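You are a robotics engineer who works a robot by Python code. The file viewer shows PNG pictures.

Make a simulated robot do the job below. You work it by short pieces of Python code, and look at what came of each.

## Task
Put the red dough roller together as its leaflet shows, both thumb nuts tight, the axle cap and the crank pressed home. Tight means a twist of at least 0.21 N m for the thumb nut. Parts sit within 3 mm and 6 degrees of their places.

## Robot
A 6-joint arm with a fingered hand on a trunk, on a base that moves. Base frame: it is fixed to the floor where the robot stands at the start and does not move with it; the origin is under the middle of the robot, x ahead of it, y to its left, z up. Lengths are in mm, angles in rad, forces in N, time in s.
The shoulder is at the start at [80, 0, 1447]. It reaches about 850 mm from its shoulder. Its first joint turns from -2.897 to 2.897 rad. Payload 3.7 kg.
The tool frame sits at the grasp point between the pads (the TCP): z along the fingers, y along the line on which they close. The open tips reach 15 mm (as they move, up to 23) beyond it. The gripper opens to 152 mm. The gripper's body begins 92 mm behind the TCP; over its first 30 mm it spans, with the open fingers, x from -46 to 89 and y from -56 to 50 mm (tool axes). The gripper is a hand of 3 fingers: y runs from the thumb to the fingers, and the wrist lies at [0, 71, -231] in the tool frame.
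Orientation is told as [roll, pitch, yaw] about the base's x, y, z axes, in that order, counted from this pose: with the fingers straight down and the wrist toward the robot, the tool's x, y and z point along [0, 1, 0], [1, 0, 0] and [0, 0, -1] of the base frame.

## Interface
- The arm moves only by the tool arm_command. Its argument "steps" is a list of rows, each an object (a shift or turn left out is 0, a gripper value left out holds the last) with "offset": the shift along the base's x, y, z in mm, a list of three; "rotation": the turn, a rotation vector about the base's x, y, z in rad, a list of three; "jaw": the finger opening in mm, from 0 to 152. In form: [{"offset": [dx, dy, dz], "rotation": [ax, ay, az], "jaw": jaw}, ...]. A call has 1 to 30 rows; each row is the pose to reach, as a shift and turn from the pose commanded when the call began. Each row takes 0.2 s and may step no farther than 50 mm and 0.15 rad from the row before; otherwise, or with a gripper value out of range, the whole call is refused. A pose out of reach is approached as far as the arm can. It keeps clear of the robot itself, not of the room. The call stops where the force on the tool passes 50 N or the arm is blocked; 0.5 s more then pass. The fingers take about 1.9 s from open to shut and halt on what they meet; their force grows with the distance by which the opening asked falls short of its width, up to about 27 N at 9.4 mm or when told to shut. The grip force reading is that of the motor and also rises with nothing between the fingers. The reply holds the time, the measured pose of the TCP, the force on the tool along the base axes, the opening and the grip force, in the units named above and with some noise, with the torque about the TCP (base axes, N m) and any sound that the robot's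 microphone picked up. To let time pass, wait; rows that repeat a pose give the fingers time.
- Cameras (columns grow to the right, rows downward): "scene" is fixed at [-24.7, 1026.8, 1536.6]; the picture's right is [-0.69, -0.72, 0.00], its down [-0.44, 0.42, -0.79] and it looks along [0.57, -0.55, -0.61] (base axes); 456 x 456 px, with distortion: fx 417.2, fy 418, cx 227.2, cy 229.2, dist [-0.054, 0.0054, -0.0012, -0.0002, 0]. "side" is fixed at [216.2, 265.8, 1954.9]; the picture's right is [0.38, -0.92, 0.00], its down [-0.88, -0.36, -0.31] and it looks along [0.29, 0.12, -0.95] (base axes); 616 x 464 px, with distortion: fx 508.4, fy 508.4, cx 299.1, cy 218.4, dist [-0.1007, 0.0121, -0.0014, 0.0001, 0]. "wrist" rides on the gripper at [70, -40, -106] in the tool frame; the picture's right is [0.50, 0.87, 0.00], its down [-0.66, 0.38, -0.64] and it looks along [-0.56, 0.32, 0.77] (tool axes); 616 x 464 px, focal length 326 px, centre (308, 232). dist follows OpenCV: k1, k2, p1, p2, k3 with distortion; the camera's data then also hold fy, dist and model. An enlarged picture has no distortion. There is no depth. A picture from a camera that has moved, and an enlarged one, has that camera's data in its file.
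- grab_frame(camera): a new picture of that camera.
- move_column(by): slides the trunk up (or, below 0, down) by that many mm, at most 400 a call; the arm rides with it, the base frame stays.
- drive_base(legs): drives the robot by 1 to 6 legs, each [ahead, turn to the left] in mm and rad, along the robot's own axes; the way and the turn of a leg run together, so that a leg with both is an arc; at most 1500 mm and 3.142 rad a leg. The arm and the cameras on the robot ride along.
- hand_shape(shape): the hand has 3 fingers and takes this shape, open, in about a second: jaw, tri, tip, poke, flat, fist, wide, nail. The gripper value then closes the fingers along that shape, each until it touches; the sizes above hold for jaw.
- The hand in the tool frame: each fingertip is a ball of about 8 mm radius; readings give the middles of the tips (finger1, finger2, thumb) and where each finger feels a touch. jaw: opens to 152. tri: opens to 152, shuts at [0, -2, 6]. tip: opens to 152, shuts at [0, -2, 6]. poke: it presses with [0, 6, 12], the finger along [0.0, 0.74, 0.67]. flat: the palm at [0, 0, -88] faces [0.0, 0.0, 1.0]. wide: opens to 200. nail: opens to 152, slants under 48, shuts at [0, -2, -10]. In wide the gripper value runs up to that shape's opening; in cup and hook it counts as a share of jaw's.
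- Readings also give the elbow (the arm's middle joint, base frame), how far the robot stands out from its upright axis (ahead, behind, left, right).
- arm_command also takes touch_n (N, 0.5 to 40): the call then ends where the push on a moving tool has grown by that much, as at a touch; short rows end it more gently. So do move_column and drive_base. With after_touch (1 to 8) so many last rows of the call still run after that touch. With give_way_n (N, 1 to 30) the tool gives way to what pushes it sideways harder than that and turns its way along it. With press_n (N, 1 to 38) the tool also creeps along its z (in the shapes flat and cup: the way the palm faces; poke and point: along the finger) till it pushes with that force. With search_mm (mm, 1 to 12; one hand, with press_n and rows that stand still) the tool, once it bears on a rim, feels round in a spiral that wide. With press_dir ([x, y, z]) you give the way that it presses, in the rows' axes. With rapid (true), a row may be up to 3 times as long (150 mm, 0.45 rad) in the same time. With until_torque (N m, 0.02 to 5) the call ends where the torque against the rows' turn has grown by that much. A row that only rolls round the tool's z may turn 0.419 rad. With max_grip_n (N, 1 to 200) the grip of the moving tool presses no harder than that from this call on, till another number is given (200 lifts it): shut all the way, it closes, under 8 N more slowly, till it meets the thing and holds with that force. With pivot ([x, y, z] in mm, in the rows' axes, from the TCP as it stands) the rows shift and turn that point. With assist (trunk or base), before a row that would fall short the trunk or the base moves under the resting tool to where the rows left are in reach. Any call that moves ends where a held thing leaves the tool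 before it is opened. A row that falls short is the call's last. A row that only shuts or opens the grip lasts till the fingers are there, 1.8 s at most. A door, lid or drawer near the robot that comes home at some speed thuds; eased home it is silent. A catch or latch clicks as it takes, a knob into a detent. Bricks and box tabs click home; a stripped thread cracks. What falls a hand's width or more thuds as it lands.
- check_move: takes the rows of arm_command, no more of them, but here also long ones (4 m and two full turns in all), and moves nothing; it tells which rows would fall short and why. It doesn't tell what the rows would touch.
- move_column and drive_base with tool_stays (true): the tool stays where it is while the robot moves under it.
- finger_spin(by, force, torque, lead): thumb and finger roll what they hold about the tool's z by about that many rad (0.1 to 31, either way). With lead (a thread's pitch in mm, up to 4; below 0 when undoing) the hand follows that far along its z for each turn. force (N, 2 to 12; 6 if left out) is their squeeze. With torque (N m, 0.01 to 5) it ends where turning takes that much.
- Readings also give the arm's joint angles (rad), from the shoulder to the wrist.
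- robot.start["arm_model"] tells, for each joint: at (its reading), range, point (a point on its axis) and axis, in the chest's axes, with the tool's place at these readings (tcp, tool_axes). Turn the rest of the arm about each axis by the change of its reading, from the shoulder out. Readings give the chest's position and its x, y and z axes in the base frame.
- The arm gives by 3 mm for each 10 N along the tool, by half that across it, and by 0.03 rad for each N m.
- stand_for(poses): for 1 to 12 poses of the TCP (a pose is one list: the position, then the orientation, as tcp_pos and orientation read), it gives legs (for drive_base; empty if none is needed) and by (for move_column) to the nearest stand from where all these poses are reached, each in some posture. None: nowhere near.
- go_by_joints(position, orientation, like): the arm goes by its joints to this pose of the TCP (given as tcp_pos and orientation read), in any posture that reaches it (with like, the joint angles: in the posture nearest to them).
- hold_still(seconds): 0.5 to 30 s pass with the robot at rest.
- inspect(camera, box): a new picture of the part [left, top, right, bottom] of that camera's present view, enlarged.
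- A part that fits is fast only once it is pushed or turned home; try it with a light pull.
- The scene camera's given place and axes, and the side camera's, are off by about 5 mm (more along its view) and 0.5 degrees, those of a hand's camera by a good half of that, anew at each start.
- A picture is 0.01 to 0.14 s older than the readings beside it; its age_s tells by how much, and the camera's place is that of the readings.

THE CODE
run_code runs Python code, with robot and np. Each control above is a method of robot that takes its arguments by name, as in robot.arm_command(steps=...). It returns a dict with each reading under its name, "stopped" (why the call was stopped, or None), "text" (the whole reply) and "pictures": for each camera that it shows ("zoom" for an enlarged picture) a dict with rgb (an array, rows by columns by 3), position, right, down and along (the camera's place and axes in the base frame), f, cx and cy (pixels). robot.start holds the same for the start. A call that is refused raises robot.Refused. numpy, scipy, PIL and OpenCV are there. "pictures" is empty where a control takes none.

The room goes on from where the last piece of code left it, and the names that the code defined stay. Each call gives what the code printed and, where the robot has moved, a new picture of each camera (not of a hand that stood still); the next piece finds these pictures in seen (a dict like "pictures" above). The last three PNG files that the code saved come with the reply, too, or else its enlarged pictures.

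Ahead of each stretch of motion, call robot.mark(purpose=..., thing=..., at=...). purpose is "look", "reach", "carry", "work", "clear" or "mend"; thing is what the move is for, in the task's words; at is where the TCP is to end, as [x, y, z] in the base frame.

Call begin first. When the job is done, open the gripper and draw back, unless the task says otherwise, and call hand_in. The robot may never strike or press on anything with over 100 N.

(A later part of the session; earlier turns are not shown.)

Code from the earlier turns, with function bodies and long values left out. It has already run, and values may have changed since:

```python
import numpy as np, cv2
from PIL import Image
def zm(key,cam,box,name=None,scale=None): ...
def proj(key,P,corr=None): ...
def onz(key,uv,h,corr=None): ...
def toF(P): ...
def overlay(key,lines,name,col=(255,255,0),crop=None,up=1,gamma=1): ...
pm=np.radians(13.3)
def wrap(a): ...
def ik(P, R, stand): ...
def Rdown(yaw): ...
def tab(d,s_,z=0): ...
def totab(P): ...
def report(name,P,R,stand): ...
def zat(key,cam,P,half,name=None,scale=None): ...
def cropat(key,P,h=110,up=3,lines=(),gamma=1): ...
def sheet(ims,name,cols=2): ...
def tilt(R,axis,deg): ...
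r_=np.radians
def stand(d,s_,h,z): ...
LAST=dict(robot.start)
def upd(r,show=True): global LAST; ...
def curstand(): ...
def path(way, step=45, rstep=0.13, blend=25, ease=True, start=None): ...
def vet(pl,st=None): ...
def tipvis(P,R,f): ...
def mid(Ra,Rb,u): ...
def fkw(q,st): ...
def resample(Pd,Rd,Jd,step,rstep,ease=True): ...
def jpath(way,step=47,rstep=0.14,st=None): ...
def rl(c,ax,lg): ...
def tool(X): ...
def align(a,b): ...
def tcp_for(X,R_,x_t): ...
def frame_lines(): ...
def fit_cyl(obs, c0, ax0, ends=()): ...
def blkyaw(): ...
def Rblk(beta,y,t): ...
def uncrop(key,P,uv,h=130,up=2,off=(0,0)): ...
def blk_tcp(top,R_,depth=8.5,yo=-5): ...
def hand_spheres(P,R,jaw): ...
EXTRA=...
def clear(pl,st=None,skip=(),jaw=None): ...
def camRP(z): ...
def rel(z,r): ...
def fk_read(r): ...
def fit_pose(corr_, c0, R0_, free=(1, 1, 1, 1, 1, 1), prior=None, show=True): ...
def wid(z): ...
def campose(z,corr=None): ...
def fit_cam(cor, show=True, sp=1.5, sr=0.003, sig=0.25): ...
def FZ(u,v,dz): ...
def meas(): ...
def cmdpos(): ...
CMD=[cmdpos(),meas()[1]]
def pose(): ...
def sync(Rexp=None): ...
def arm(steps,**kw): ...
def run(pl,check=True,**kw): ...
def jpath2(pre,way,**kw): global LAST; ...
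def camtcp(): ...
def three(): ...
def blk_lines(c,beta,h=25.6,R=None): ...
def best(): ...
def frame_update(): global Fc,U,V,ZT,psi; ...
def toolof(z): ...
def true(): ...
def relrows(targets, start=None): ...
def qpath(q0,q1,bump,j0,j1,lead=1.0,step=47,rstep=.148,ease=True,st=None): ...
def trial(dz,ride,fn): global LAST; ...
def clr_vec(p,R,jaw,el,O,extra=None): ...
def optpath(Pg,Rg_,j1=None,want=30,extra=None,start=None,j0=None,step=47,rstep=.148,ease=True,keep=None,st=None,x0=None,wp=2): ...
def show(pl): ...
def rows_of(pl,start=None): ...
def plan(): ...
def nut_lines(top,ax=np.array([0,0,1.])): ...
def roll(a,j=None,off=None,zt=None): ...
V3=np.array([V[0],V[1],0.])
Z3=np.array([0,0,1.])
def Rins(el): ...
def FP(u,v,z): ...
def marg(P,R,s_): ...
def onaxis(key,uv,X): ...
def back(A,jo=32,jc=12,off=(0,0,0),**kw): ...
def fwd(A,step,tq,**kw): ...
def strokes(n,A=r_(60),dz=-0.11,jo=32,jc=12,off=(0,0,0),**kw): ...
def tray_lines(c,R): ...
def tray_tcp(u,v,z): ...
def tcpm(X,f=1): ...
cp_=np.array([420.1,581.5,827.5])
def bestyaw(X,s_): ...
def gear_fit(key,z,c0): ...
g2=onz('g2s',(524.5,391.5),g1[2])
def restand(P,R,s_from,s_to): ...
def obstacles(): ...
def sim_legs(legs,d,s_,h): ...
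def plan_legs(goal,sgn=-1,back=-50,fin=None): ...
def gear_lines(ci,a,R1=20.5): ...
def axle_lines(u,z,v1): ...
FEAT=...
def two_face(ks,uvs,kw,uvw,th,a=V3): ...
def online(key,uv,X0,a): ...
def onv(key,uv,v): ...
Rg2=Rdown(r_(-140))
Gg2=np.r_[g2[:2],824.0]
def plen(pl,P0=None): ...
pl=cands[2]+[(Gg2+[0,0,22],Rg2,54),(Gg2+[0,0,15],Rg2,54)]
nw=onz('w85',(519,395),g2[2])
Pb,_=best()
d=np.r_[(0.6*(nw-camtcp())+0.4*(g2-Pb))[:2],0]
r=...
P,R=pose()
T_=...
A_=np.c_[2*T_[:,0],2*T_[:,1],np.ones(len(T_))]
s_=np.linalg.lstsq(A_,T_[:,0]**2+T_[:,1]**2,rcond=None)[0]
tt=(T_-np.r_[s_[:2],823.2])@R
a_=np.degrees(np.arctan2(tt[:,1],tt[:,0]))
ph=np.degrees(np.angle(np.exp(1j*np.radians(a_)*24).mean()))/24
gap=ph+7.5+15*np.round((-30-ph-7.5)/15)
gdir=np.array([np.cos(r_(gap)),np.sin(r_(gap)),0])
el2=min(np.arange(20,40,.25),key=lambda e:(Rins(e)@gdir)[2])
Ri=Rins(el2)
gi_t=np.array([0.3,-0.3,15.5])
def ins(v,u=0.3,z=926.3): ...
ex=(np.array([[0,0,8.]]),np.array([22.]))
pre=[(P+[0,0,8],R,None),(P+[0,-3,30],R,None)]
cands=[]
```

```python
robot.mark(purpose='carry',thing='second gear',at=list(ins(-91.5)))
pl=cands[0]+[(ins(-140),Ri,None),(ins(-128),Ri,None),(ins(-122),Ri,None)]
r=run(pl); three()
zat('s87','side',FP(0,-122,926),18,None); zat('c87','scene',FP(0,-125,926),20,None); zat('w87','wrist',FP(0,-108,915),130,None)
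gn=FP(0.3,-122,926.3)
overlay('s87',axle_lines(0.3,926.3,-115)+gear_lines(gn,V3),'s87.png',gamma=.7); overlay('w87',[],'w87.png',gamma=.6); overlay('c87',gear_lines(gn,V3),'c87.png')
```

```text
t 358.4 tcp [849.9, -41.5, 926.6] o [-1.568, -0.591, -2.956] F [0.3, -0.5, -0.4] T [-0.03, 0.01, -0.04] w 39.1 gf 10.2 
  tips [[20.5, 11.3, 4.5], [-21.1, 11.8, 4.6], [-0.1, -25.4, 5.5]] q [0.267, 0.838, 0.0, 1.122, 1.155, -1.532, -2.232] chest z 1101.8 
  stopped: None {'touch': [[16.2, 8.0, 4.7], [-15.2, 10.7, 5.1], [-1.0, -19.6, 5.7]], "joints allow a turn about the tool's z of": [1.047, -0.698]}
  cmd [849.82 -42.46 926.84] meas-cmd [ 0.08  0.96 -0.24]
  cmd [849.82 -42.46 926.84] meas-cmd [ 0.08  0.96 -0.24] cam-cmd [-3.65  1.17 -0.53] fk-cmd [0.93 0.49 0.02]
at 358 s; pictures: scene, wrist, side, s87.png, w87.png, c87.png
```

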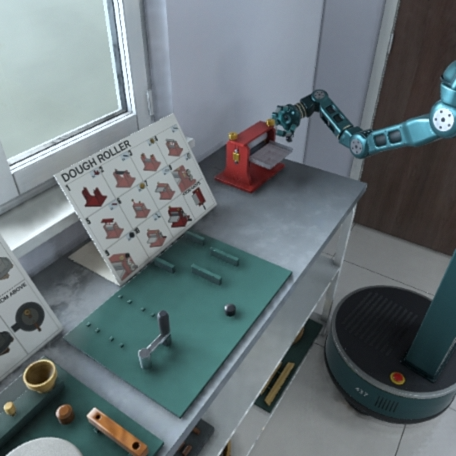

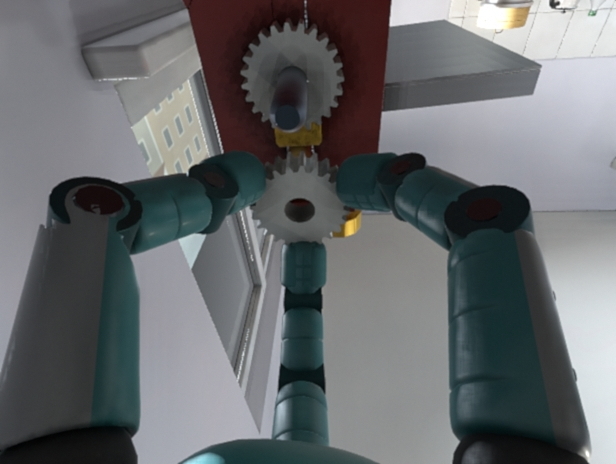

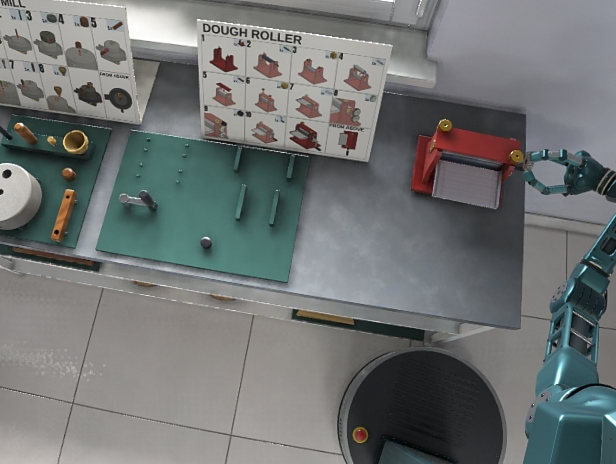

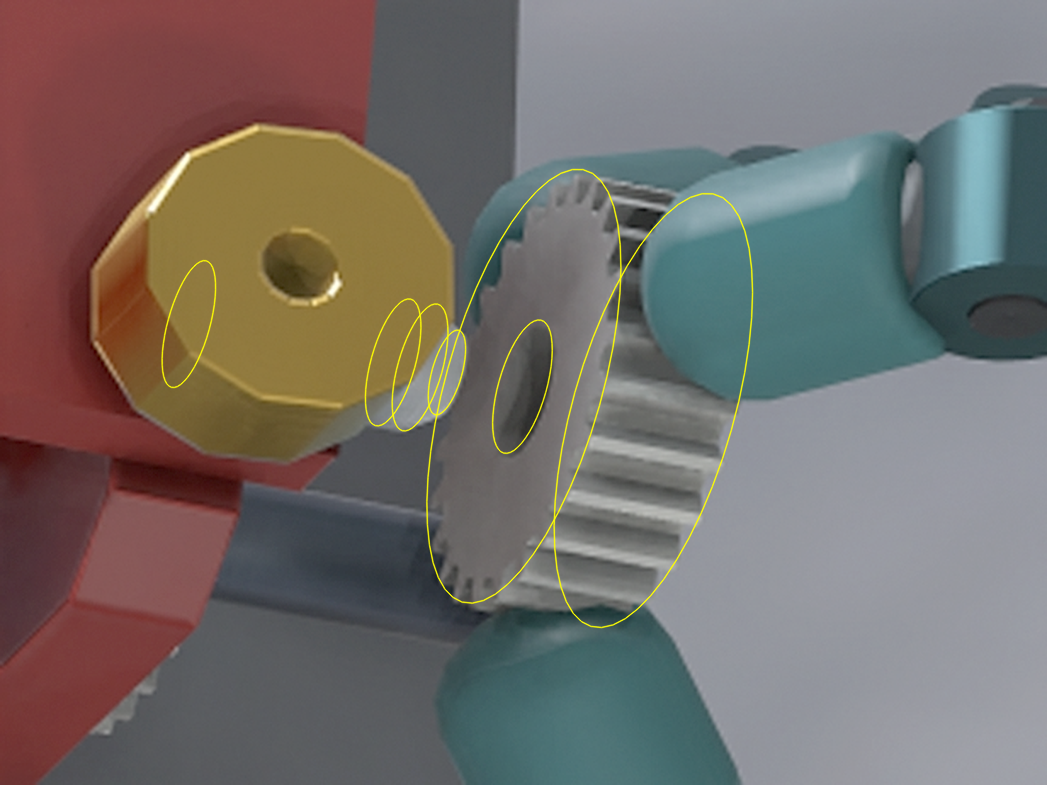

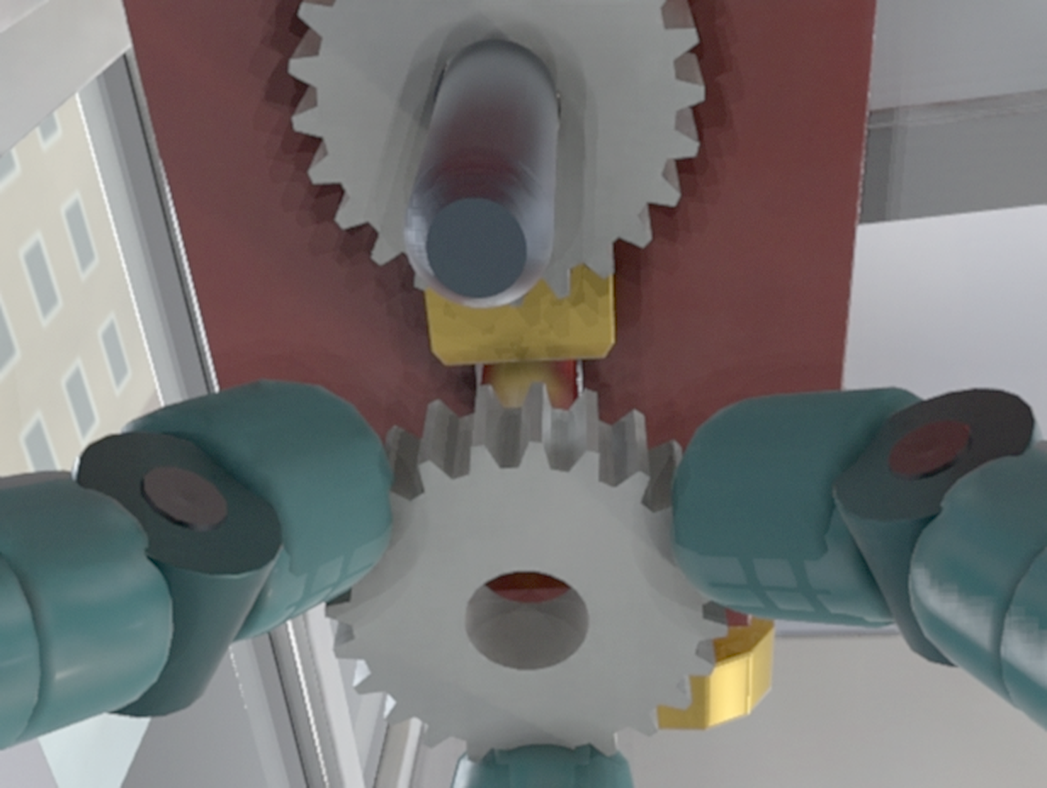

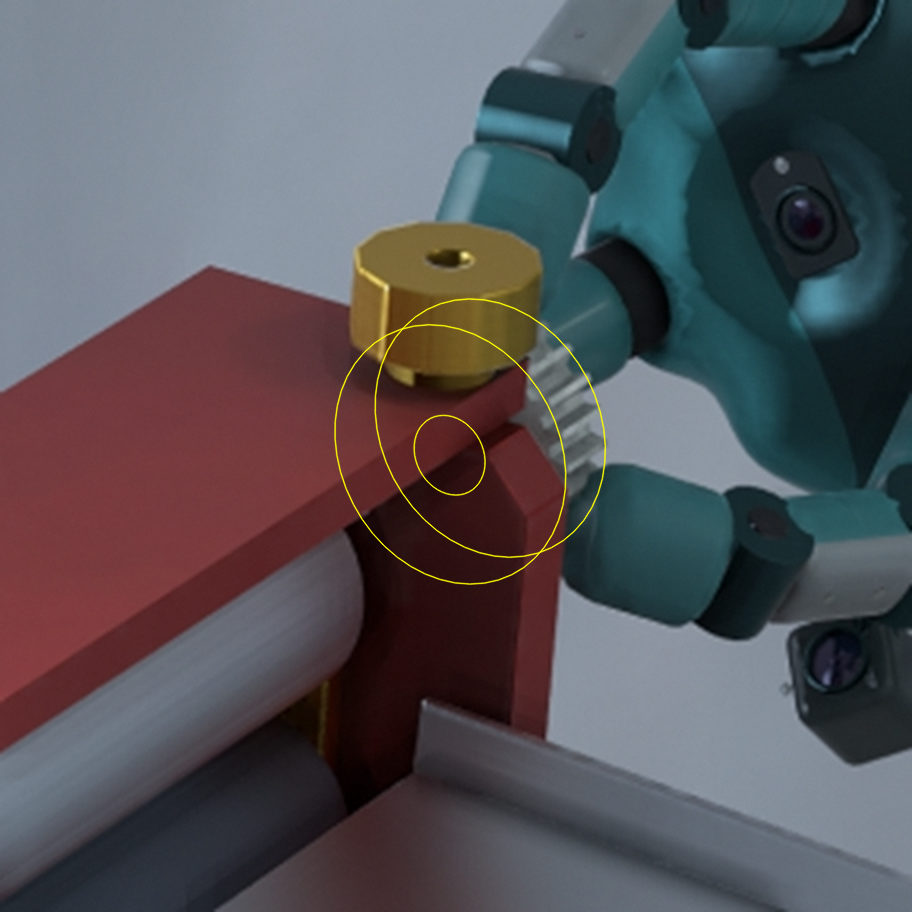

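```python
FEAT['axLoE']=FP(0.3,-139.3,887.3); FEAT['gLoC']=FP(0.3,-103.3,887.0)
print(proj('w87',FP(0.3,-88,926.3)),proj('w87',FEAT['axLoE']),proj('w87',FEAT['gLoC']))
fit_cam([('w87',(476,247),FEAT['axLoE']),('w87',(497,90),FEAT['gLoC']),('w87',(530,378),FP(0.3,-88,926.3))],sp=2.0,sr=0.004,sig=.6)
X,e=two_face('s87',(526,388),'w87',(527,619),11.7); print(toF(X),e)
```

```text
[532.39 405.23] [481.74 259.41] [501.02 122.85]
cam corr [-0.13 -0.79  1.88] [ 3.64  0.73 -0.26] res [1.48 0.49 0.79]
[  -1.   -121.52  930.04] 0.8850702193668363
at 358 s; pictures: none, as the robot has not moved
```

```python
import inspect as _i
ci=FP(0.3,-122,926.3)
zat('s90','side',ci,30,'s90.png')
zat('c90','scene',ci,30,'c90.png')
z=robot.grab_frame(camera='wrist')['pictures']['wrist']
Image.fromarray(z['rgb']).resize((1232,928),Image.LANCZOS).save('w90.png')
three()
print(toF(meas()[0]+CMD[1]@gi_t), toF(camtcp()+CMD[1]@gi_t))
print(LAST['text'])
```

```text
cmd [849.82 -42.46 926.84] meas-cmd [ 0.08  0.96 -0.24] cam-cmd [-3.65  1.17 -0.53] fk-cmd [0.93 0.49 0.02]
[   0.59 -121.09  926.17] [  -3.04 -120.19  925.89]
time_s: 358.4
tcp_pos: [849.9, -41.5, 926.6]
orientation: [-1.568, -0.591, -2.956]
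contact_force: [0.3, -0.5, -0.4]
wrist_torque: [-0.03, 0.01, -0.04]
gripper_width: 39.1
grip_force: 10.2
shape: tip
fingertips: [[20.5, 11.3, 4.5], [-21.1, 11.8, 4.6], [-0.1, -25.4, 5.5]]
touch: [[16.2, 8.0, 4.7], [-15.2, 10.7, 5.1], [-1.0, -19.6, 5.7]]
joint angles: [0.267, 0.838, 0.0, 1.122, 1.155, -1.532, -2.232]
elbow: [585.2, -221.9, 896.9]
joints allow a turn about the tool's z of: [1.047, -0.698]
trunk travel left (down, up): [-462.0, 378.0]
robot x, y, heading: [229.5, -167.1, 0.051]
stands out: [690.0, 268.0, 304.0, 304.0]
chest position: [235.7, -166.8, 1101.8]
chest axes: [[0.9989, 0.0468, -0.0001], [-0.0468, 0.9989, 0.0], [0.0001, 0.0, 1.0]]
at 358 s; pictures: s90.png, c90.png, w90.png
```

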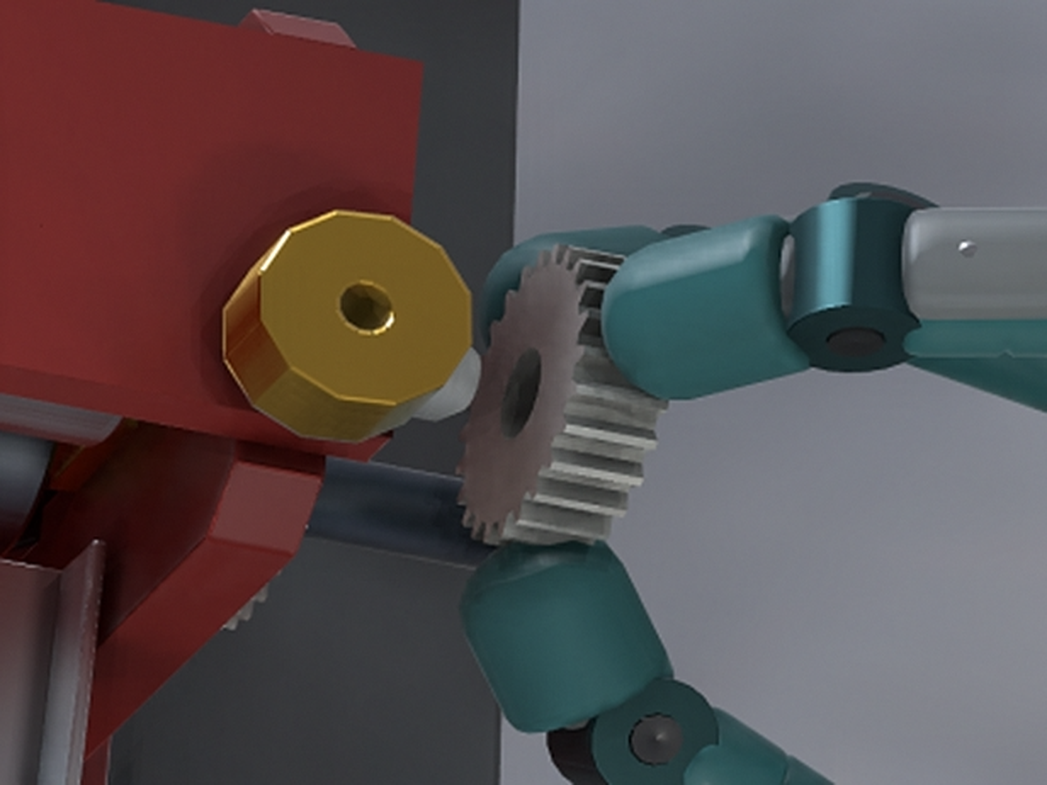

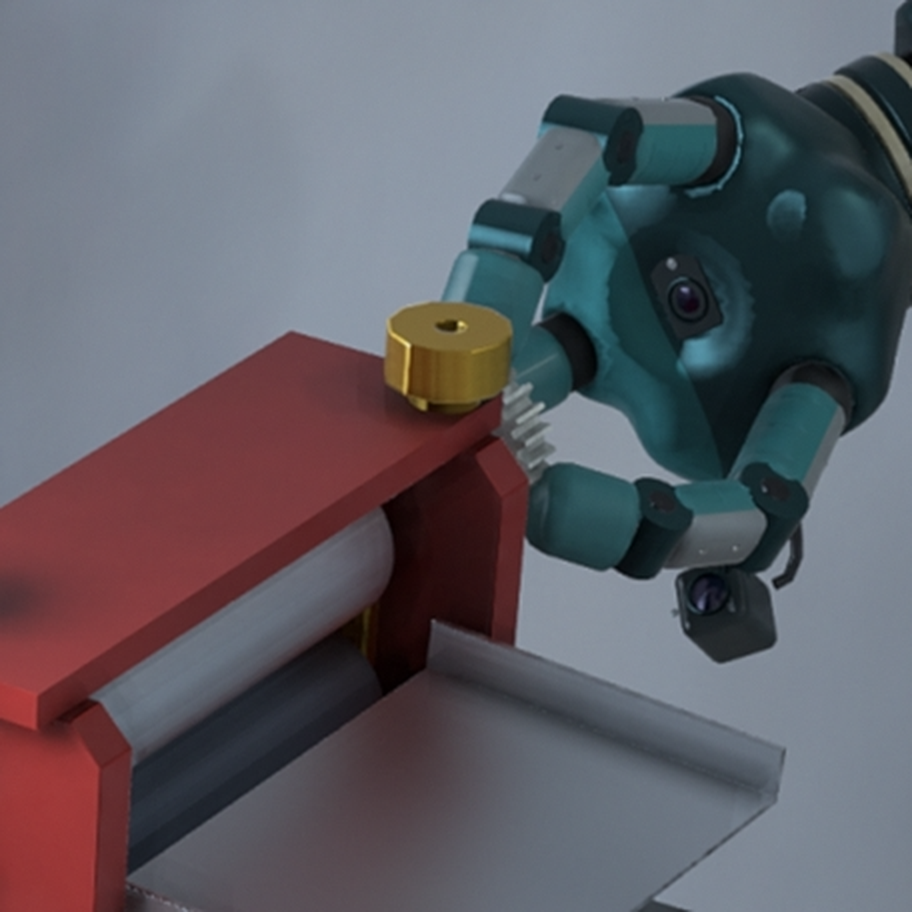

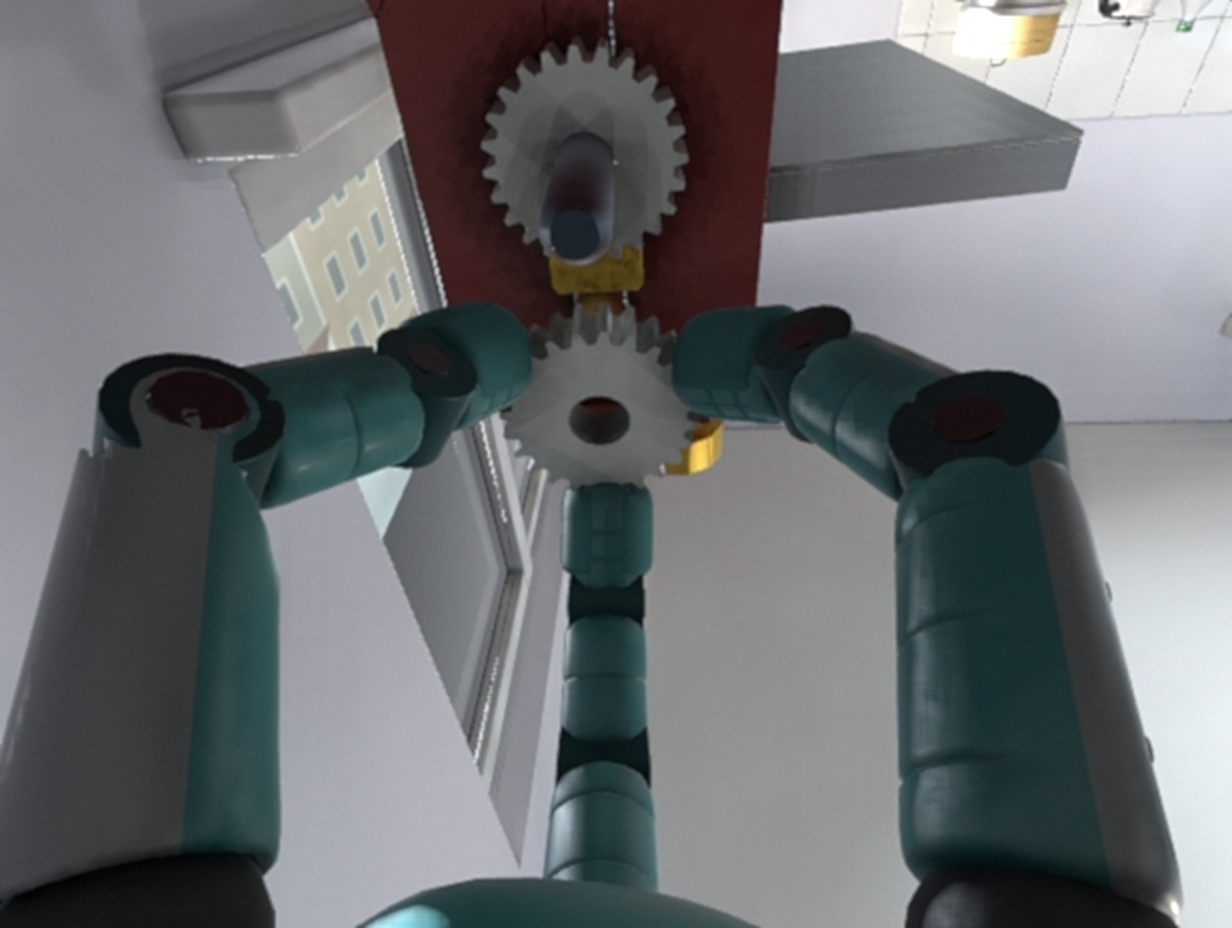

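```python
goal=CMD[0]+V3*31.5
robot.mark(purpose='carry',thing='upper gear',at=[float(a) for a in goal])
rows=[{'offset':list(map(float,V3*d))} for d in (4,8,12,16,20,24,28,31.5)]
r=arm(rows,touch_n=5)
print(toF(meas()[0]+CMD[1]@gi_t), toF(CMD[0]+CMD[1]@gi_t)); print(r['text'][-600:])
zat('s91','side',FP(0.3,-105,926.3),30,'s91.png')
z=robot.grab_frame(camera='wrist')['pictures']['wrist']
Image.fromarray(z['rgb']).resize((1232,928),Image.LANCZOS).save('w91.png')
```

```text
t 360.0 tcp [848.3, -30.1, 926.3] o [-1.567, -0.591, -2.957] F [0.2, 1.1, -3.4] T [-0.03, -0.01, 0.01] w 39.8 gf 9.7 
  tips [[20.5, 11.3, 4.5], [-20.2, 11.6, 4.2], [-0.1, -25.4, 5.5]] q [0.244, 0.824, 0.0, 1.155, 1.143, -1.522, -2.208] chest z 1101.8 
  stopped: stopped in row 6: the force on the tool changed by as much as was asked; the commanded pose now lies on the row's line, as far along as the tool got {'touch': [[16.0, 8.4, 5.2], [-15.3, 9.8, 4.3], [-1.0, -21.0, 4.7]], "joints allow a turn about the tool's z of": [1.047, -0.698], 'stopped in row 6': "the force on the tool changed by as much as was asked; the commanded pose now lies on the row's line, as far along as the tool got"}
  cmd [847.83 -30.77 927.13] meas-cmd [ 0.47  0.67 -0.83]
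[   1.15 -109.59  925.86] [   0.57 -110.17  926.7 ]
.2], [-15.3, 9.8, 4.3], [-1.0, -21.0, 4.7]]
joint angles: [0.244, 0.824, 0.0, 1.155, 1.143, -1.522, -2.208]
elbow: [583.0, -217.9, 896.4]
joints allow a turn about the tool's z of: [1.047, -0.698]
trunk travel left (down, up): [-462.0, 378.0]
robot x, y, heading: [229.5, -167.1, 0.051]
stands out: [689.0, 268.0, 304.0, 304.0]
chest position: [236.2, -166.7, 1101.8]
chest axes: [[0.9989, 0.0472, -0.0006], [-0.0472, 0.9989, 0.0], [0.0006, 0.0, 1.0]]
stopped in row 6: the force on the tool changed by as much as was asked; the commanded pose now lies on the row's line, as far along as the tool got
at 360 s; pictures: scene, wrist, side, s91.png, w91.png
```

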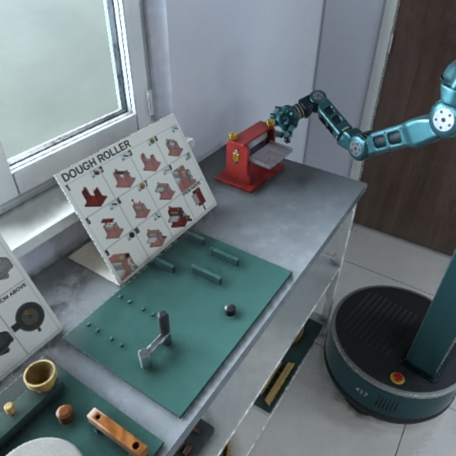

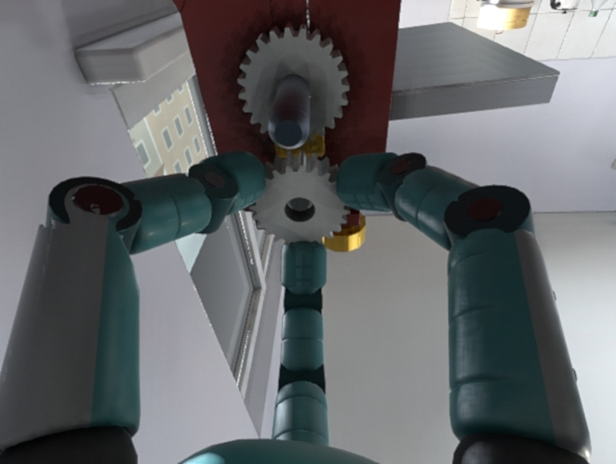

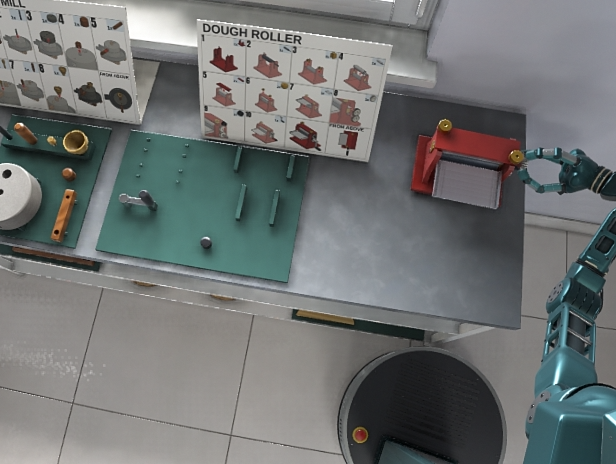

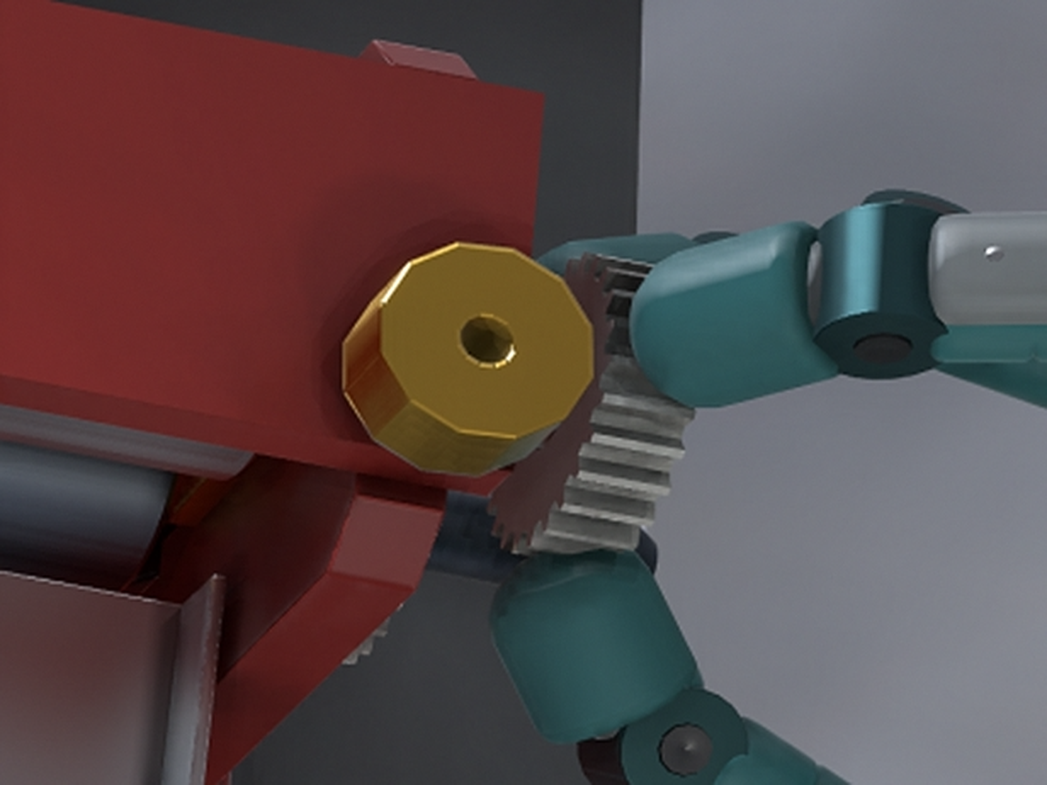

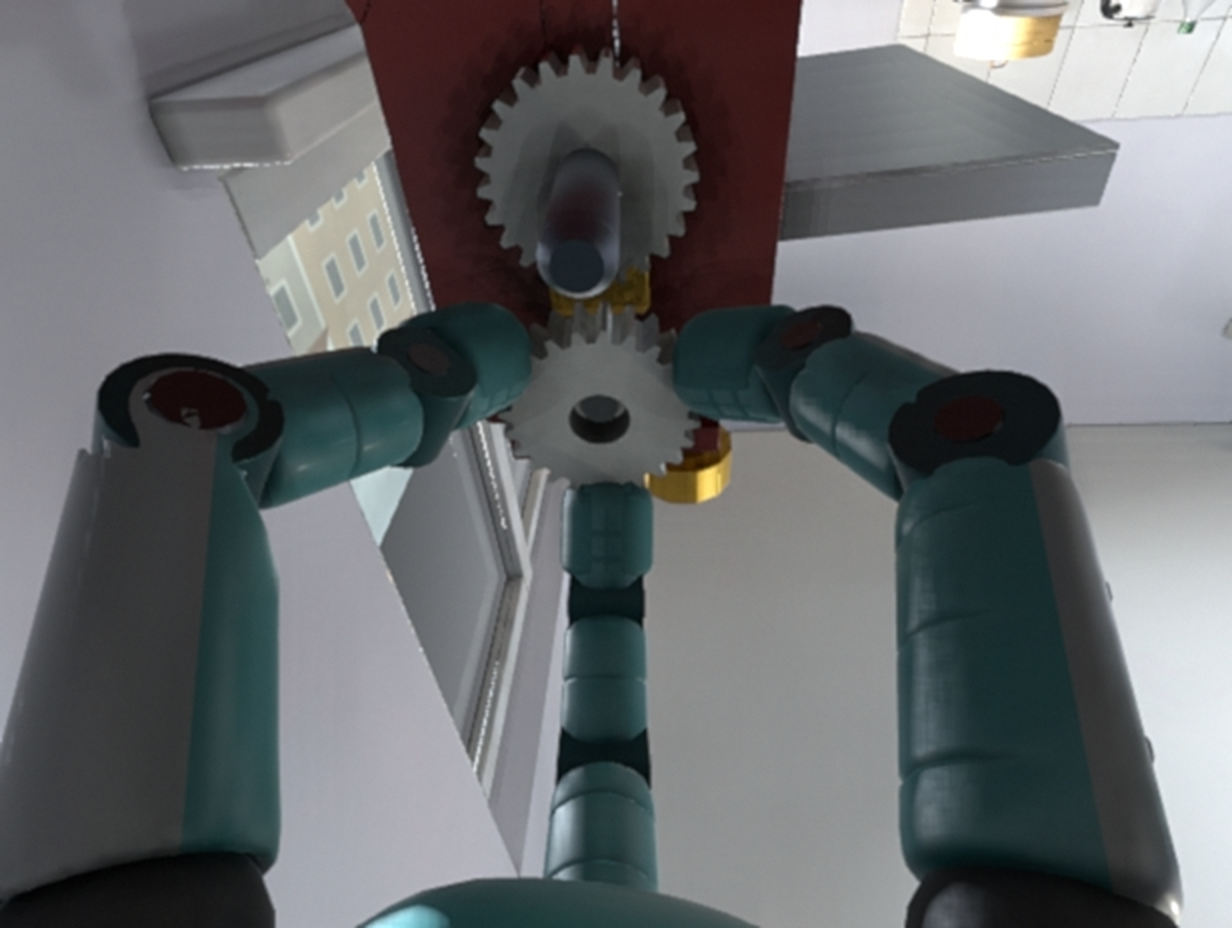

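```python
goal=CMD[0]+V3*19.5-Z3*1.1
robot.mark(purpose='carry',thing='upper gear',at=[float(a) for a in goal])
rows=[{'offset':list(map(float,V3*d-Z3*1.1))} for d in (3,7,11,14,17,19.5)]
r=arm(rows,touch_n=7)
print(toF(meas()[0]+CMD[1]@gi_t), toF(CMD[0]+CMD[1]@gi_t)); print(r['text'][-200:])
zat('s92','side',FP(0.3,-105,926.3),30,'s92.png')
z=robot.grab_frame(camera='wrist')['pictures']['wrist']
Image.fromarray(z['rgb']).resize((1232,928),Image.LANCZOS).save('w92.png')
```

```text
t 361.7 tcp [845.4, -11.3, 925.8] o [-1.569, -0.592, -2.956] F [-0.5, -0.5, -0.5] T [-0.03, 0.04, 0.01] w 38.7 gf 10.5 
  tips [[20.5, 11.3, 4.5], [-19.5, 11.5, 3.8], [-0.1, -25.4, 5.5]] q [0.211, 0.803, 0.0, 1.194, 1.129, -1.503, -2.18] chest z 1101.8 
  stopped: None {'touch': [[15.9, 7.4, 4.8], [-15.9, 9.6, 4.3], [-0.9, -20.8, 5.4]], "joints allow a turn about the tool's z of": [1.222, -0.698]}
  cmd [844.11 -11.49 926.07] meas-cmd [ 1.29  0.19 -0.27]
[  1.82 -90.58 925.36] [  0.51 -90.53 925.64]
ding: [229.5, -167.1, 0.051]
stands out: [687.0, 268.0, 304.0, 304.0]
chest position: [235.9, -166.9, 1101.8]
chest axes: [[0.9989, 0.0469, -0.0003], [-0.0469, 0.9989, 0.0001], [0.0003, -0.0001, 1.0]]
at 362 s; pictures: scene, wrist, side, s92.png, w92.png
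```

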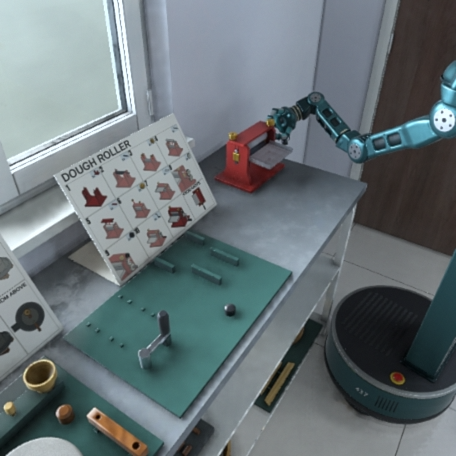

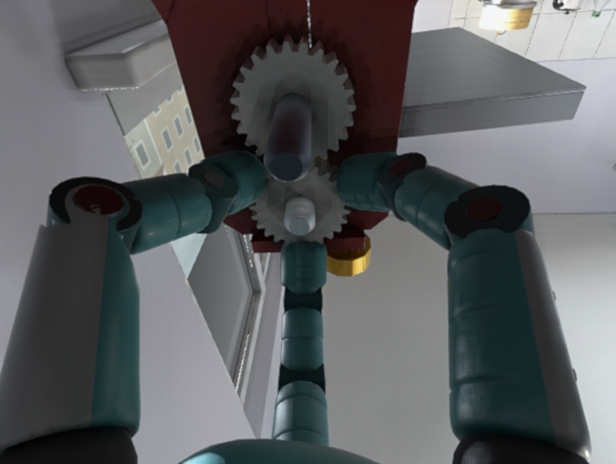

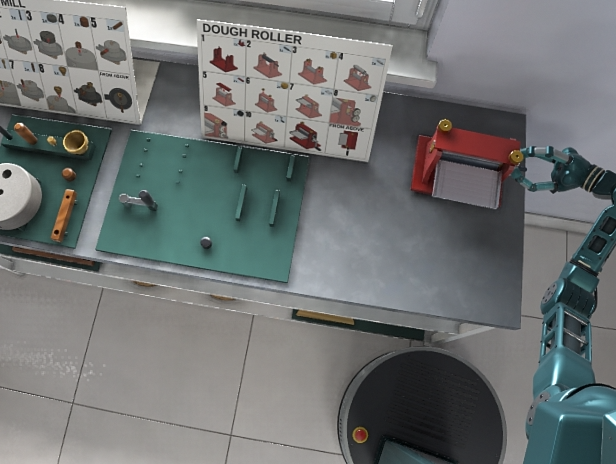

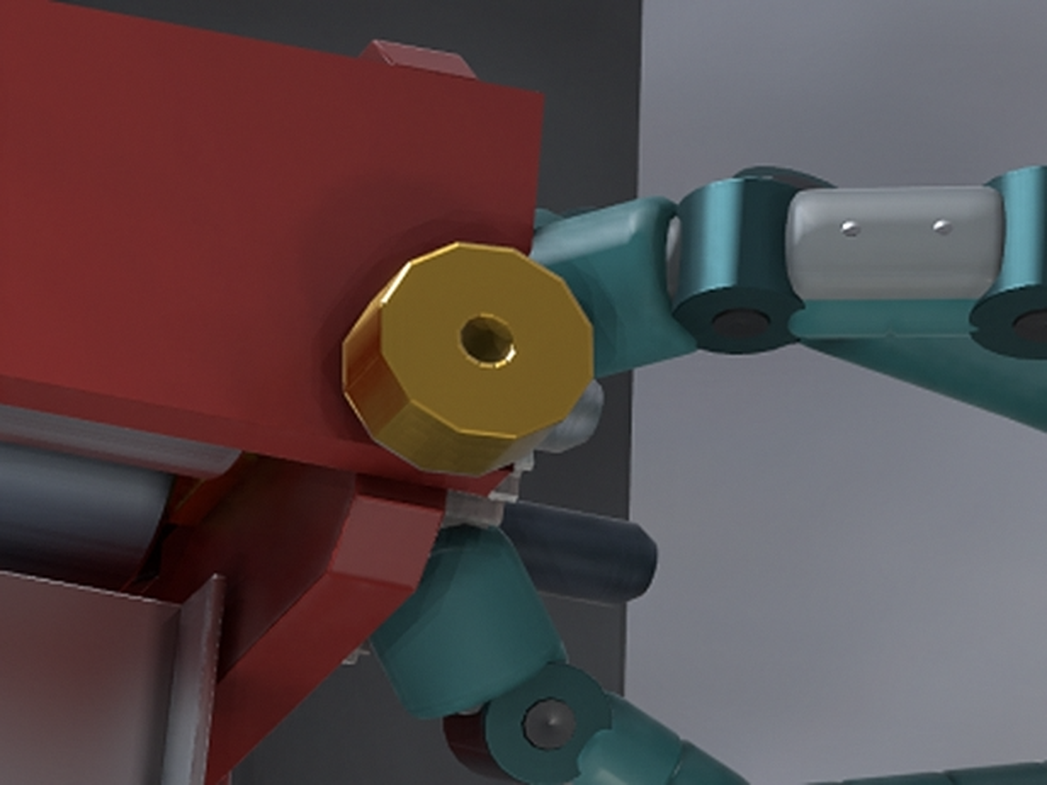

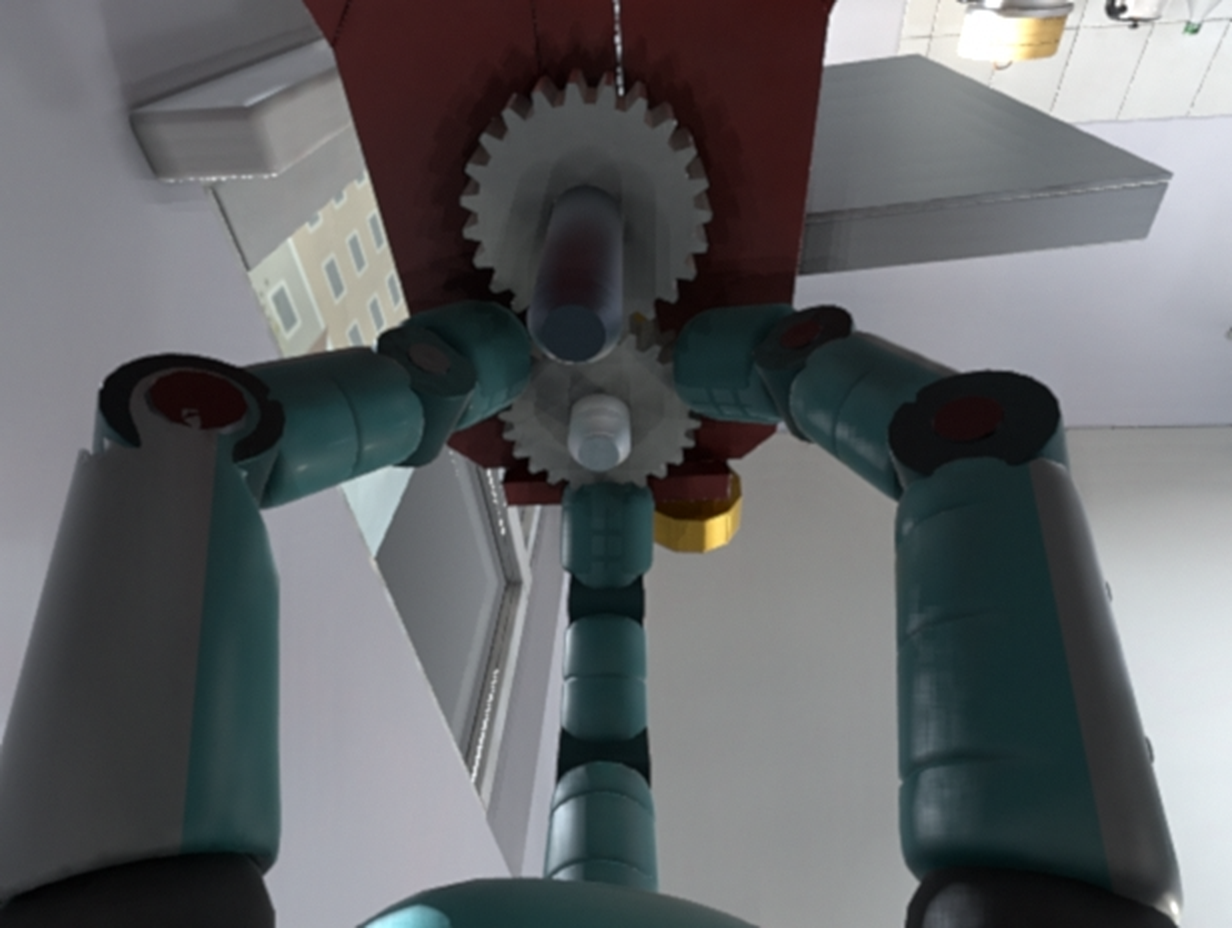

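```python
goal=CMD[0]+V3*3.5
robot.mark(purpose='carry',thing='upper gear',at=[float(a) for a in goal])
rows=[{'offset':list(map(float,V3*d))} for d in (1.2,2.4,3.5)]
r=arm(rows,touch_n=4)
print(toF(meas()[0]+CMD[1]@gi_t), toF(CMD[0]+CMD[1]@gi_t)); print(r['text'][-200:])
zm('w93','wrist',[190,20,410,270],'w93.png')
```

```text
t 363.1 tcp [844.4, -11.8, 925.0] o [-1.569, -0.592, -2.958] F [0.5, -2.5, -0.6] T [-0.05, -0.03, -0.01] w 39.0 gf 10.0 
  tips [[20.1, 11.3, 4.3], [-22.2, 12.7, 4.0], [-0.1, -25.4, 5.5]] q [0.211, 0.798, 0.0, 1.204, 1.127, -1.503, -2.175] chest z 1101.8 
  stopped: stopped in row 3: the force on the tool changed by as much as was asked; the commanded pose now lies on the row's line, as far along as the tool got {'touch': [[15.1, 8.5, 5.0], [-15.5, 10.1, 4.5], [-1.3, -21.2, 4.9]], "joints allow a turn about the tool's z of": [1.222, -0.698], 'stopped in row 3': "the force on the tool changed by as much as was asked; the commanded pose now lies on the row's line, as far along as the tool got"}
  cmd [844.06 -10.6  925.26] meas-cmd [ 0.34 -1.2  -0.26]
[  0.75 -90.89 924.56] [  0.64 -89.65 924.82]
 [-0.0467, 0.9989, 0.0005], [0.0005, -0.0005, 1.0]]
stopped in row 3: the force on the tool changed by as much as was asked; the commanded pose now lies on the row's line, as far along as the tool got
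at 363 s; pictures: scene, wrist, side, w93.png
```

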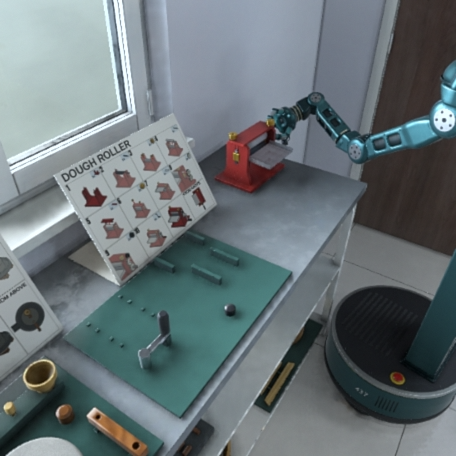

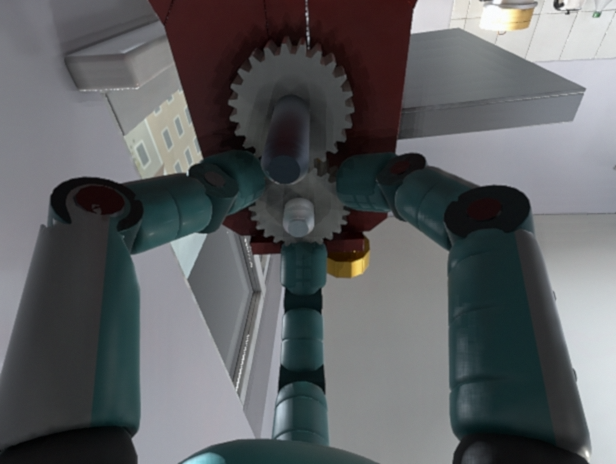

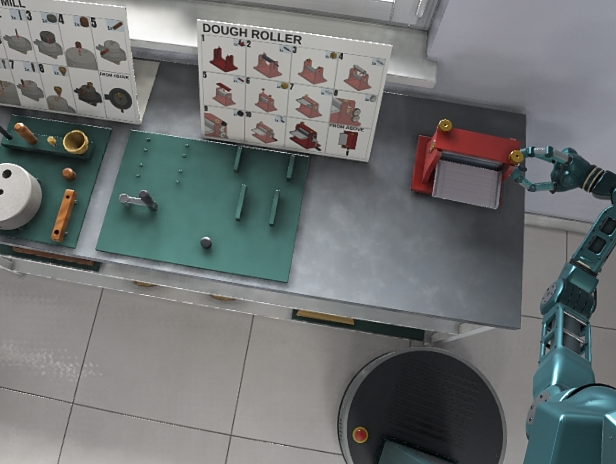

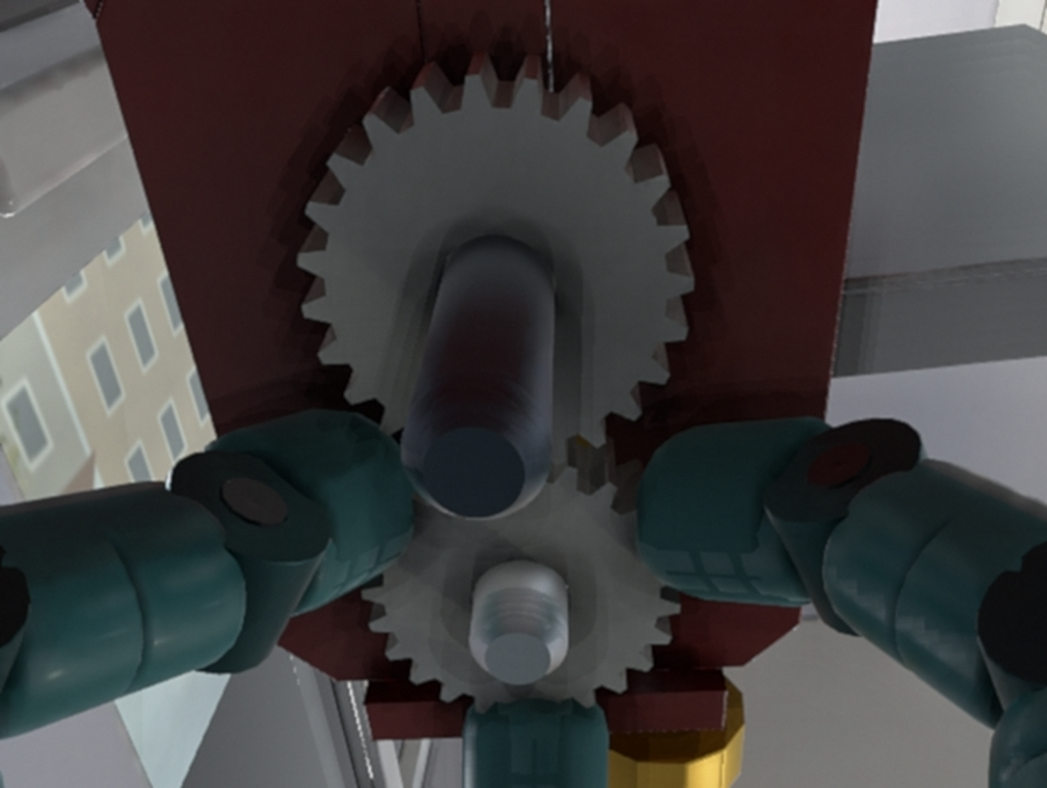

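```python
cs=curstand(); b0=totab(np.array([cs[0],cs[1],0]))[:2]; h0=np.degrees(cs[2]-pm); print(b0,h0, LAST['robot x, y, heading'])
print(totab(np.array([LAST['robot x, y, heading'][0],LAST['robot x, y, heading'][1],0])))
print(cp_, totab(cp_))
for s_ in (-140,-110,-80,-50):
    for h in (60,75,90):
        d=-max(280,304*np.sin(r_(h))+2)
        st=stand(d,s_,h,cs[3])
        print(s_,h,round(d),bestyaw(np.r_[cp_[:2],827],st),bestyaw(np.r_[cp_[:2],900],st),bestyaw(np.r_[cp_[:2],1020],st))
zat('s94','side',cp_,15,'s94.png'); zat('c94','scene',cp_,15,'c94.png')
```

```text
[-275.7  -217.03] -10.623289594320397 [229.5, -167.1, 0.051]
[-282.1  -215.41    0.  ]
[420.1 581.5 827.5] [ 75.61 469.26 827.5 ]
-140 60 -280 (np.float64(0.5), -144, 572) (np.float64(0.42), -144, 571) (np.float64(0.29), -138, 585)
-140 75 -296 (np.float64(0.36), -138, 577) (np.float64(0.37), -144, 581) (np.float64(0.2), -132, 591)
-140 90 -306 (np.float64(0.24), -132, 588) (np.float64(0.21), -138, 590) None
-110 60 -280 (np.float64(0.43), -144, 546) (np.float64(0.31), -144, 545) (np.float64(0.2), -138, 560)
-110 75 -296 (np.float64(0.48), -150, 560) (np.float64(0.35), -144, 555) (np.float64(0.27), -144, 574)
-110 90 -306 (np.float64(0.48), -150, 574) (np.float64(0.43), -150, 573) (np.float64(0.26), -144, 587)
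-80 60 -280 (np.float64(0.35), -144, 519) (np.float64(0.23), -138, 514) (np.float64(0.1), -132, 531)
-80 75 -296 (np.float64(0.39), -150, 535) (np.float64(0.27), -144, 529) (np.float64(0.15), -138, 545)
-80 90 -306 (np.float64(0.44), -156, 555) (np.float64(0.33), -150, 549) (np.float64(0.23), -144, 564)
-50 60 -280 (np.float64(0.28), -144, 493) (np.float64(0.15), -138, 488) (np.float64(-0.0), -126, 504)
-50 75 -296 (np.float64(0.31), -150, 510) (np.float64(0.19), -144, 504) (np.float64(0.06), -138, 522)
-50 90 -306 (np.float64(0.36), -156, 530) (np.float64(0.25), -150, 524) (np.float64(0.13), -144, 540)
at 363 s; pictures: s94.png, c94.png
```

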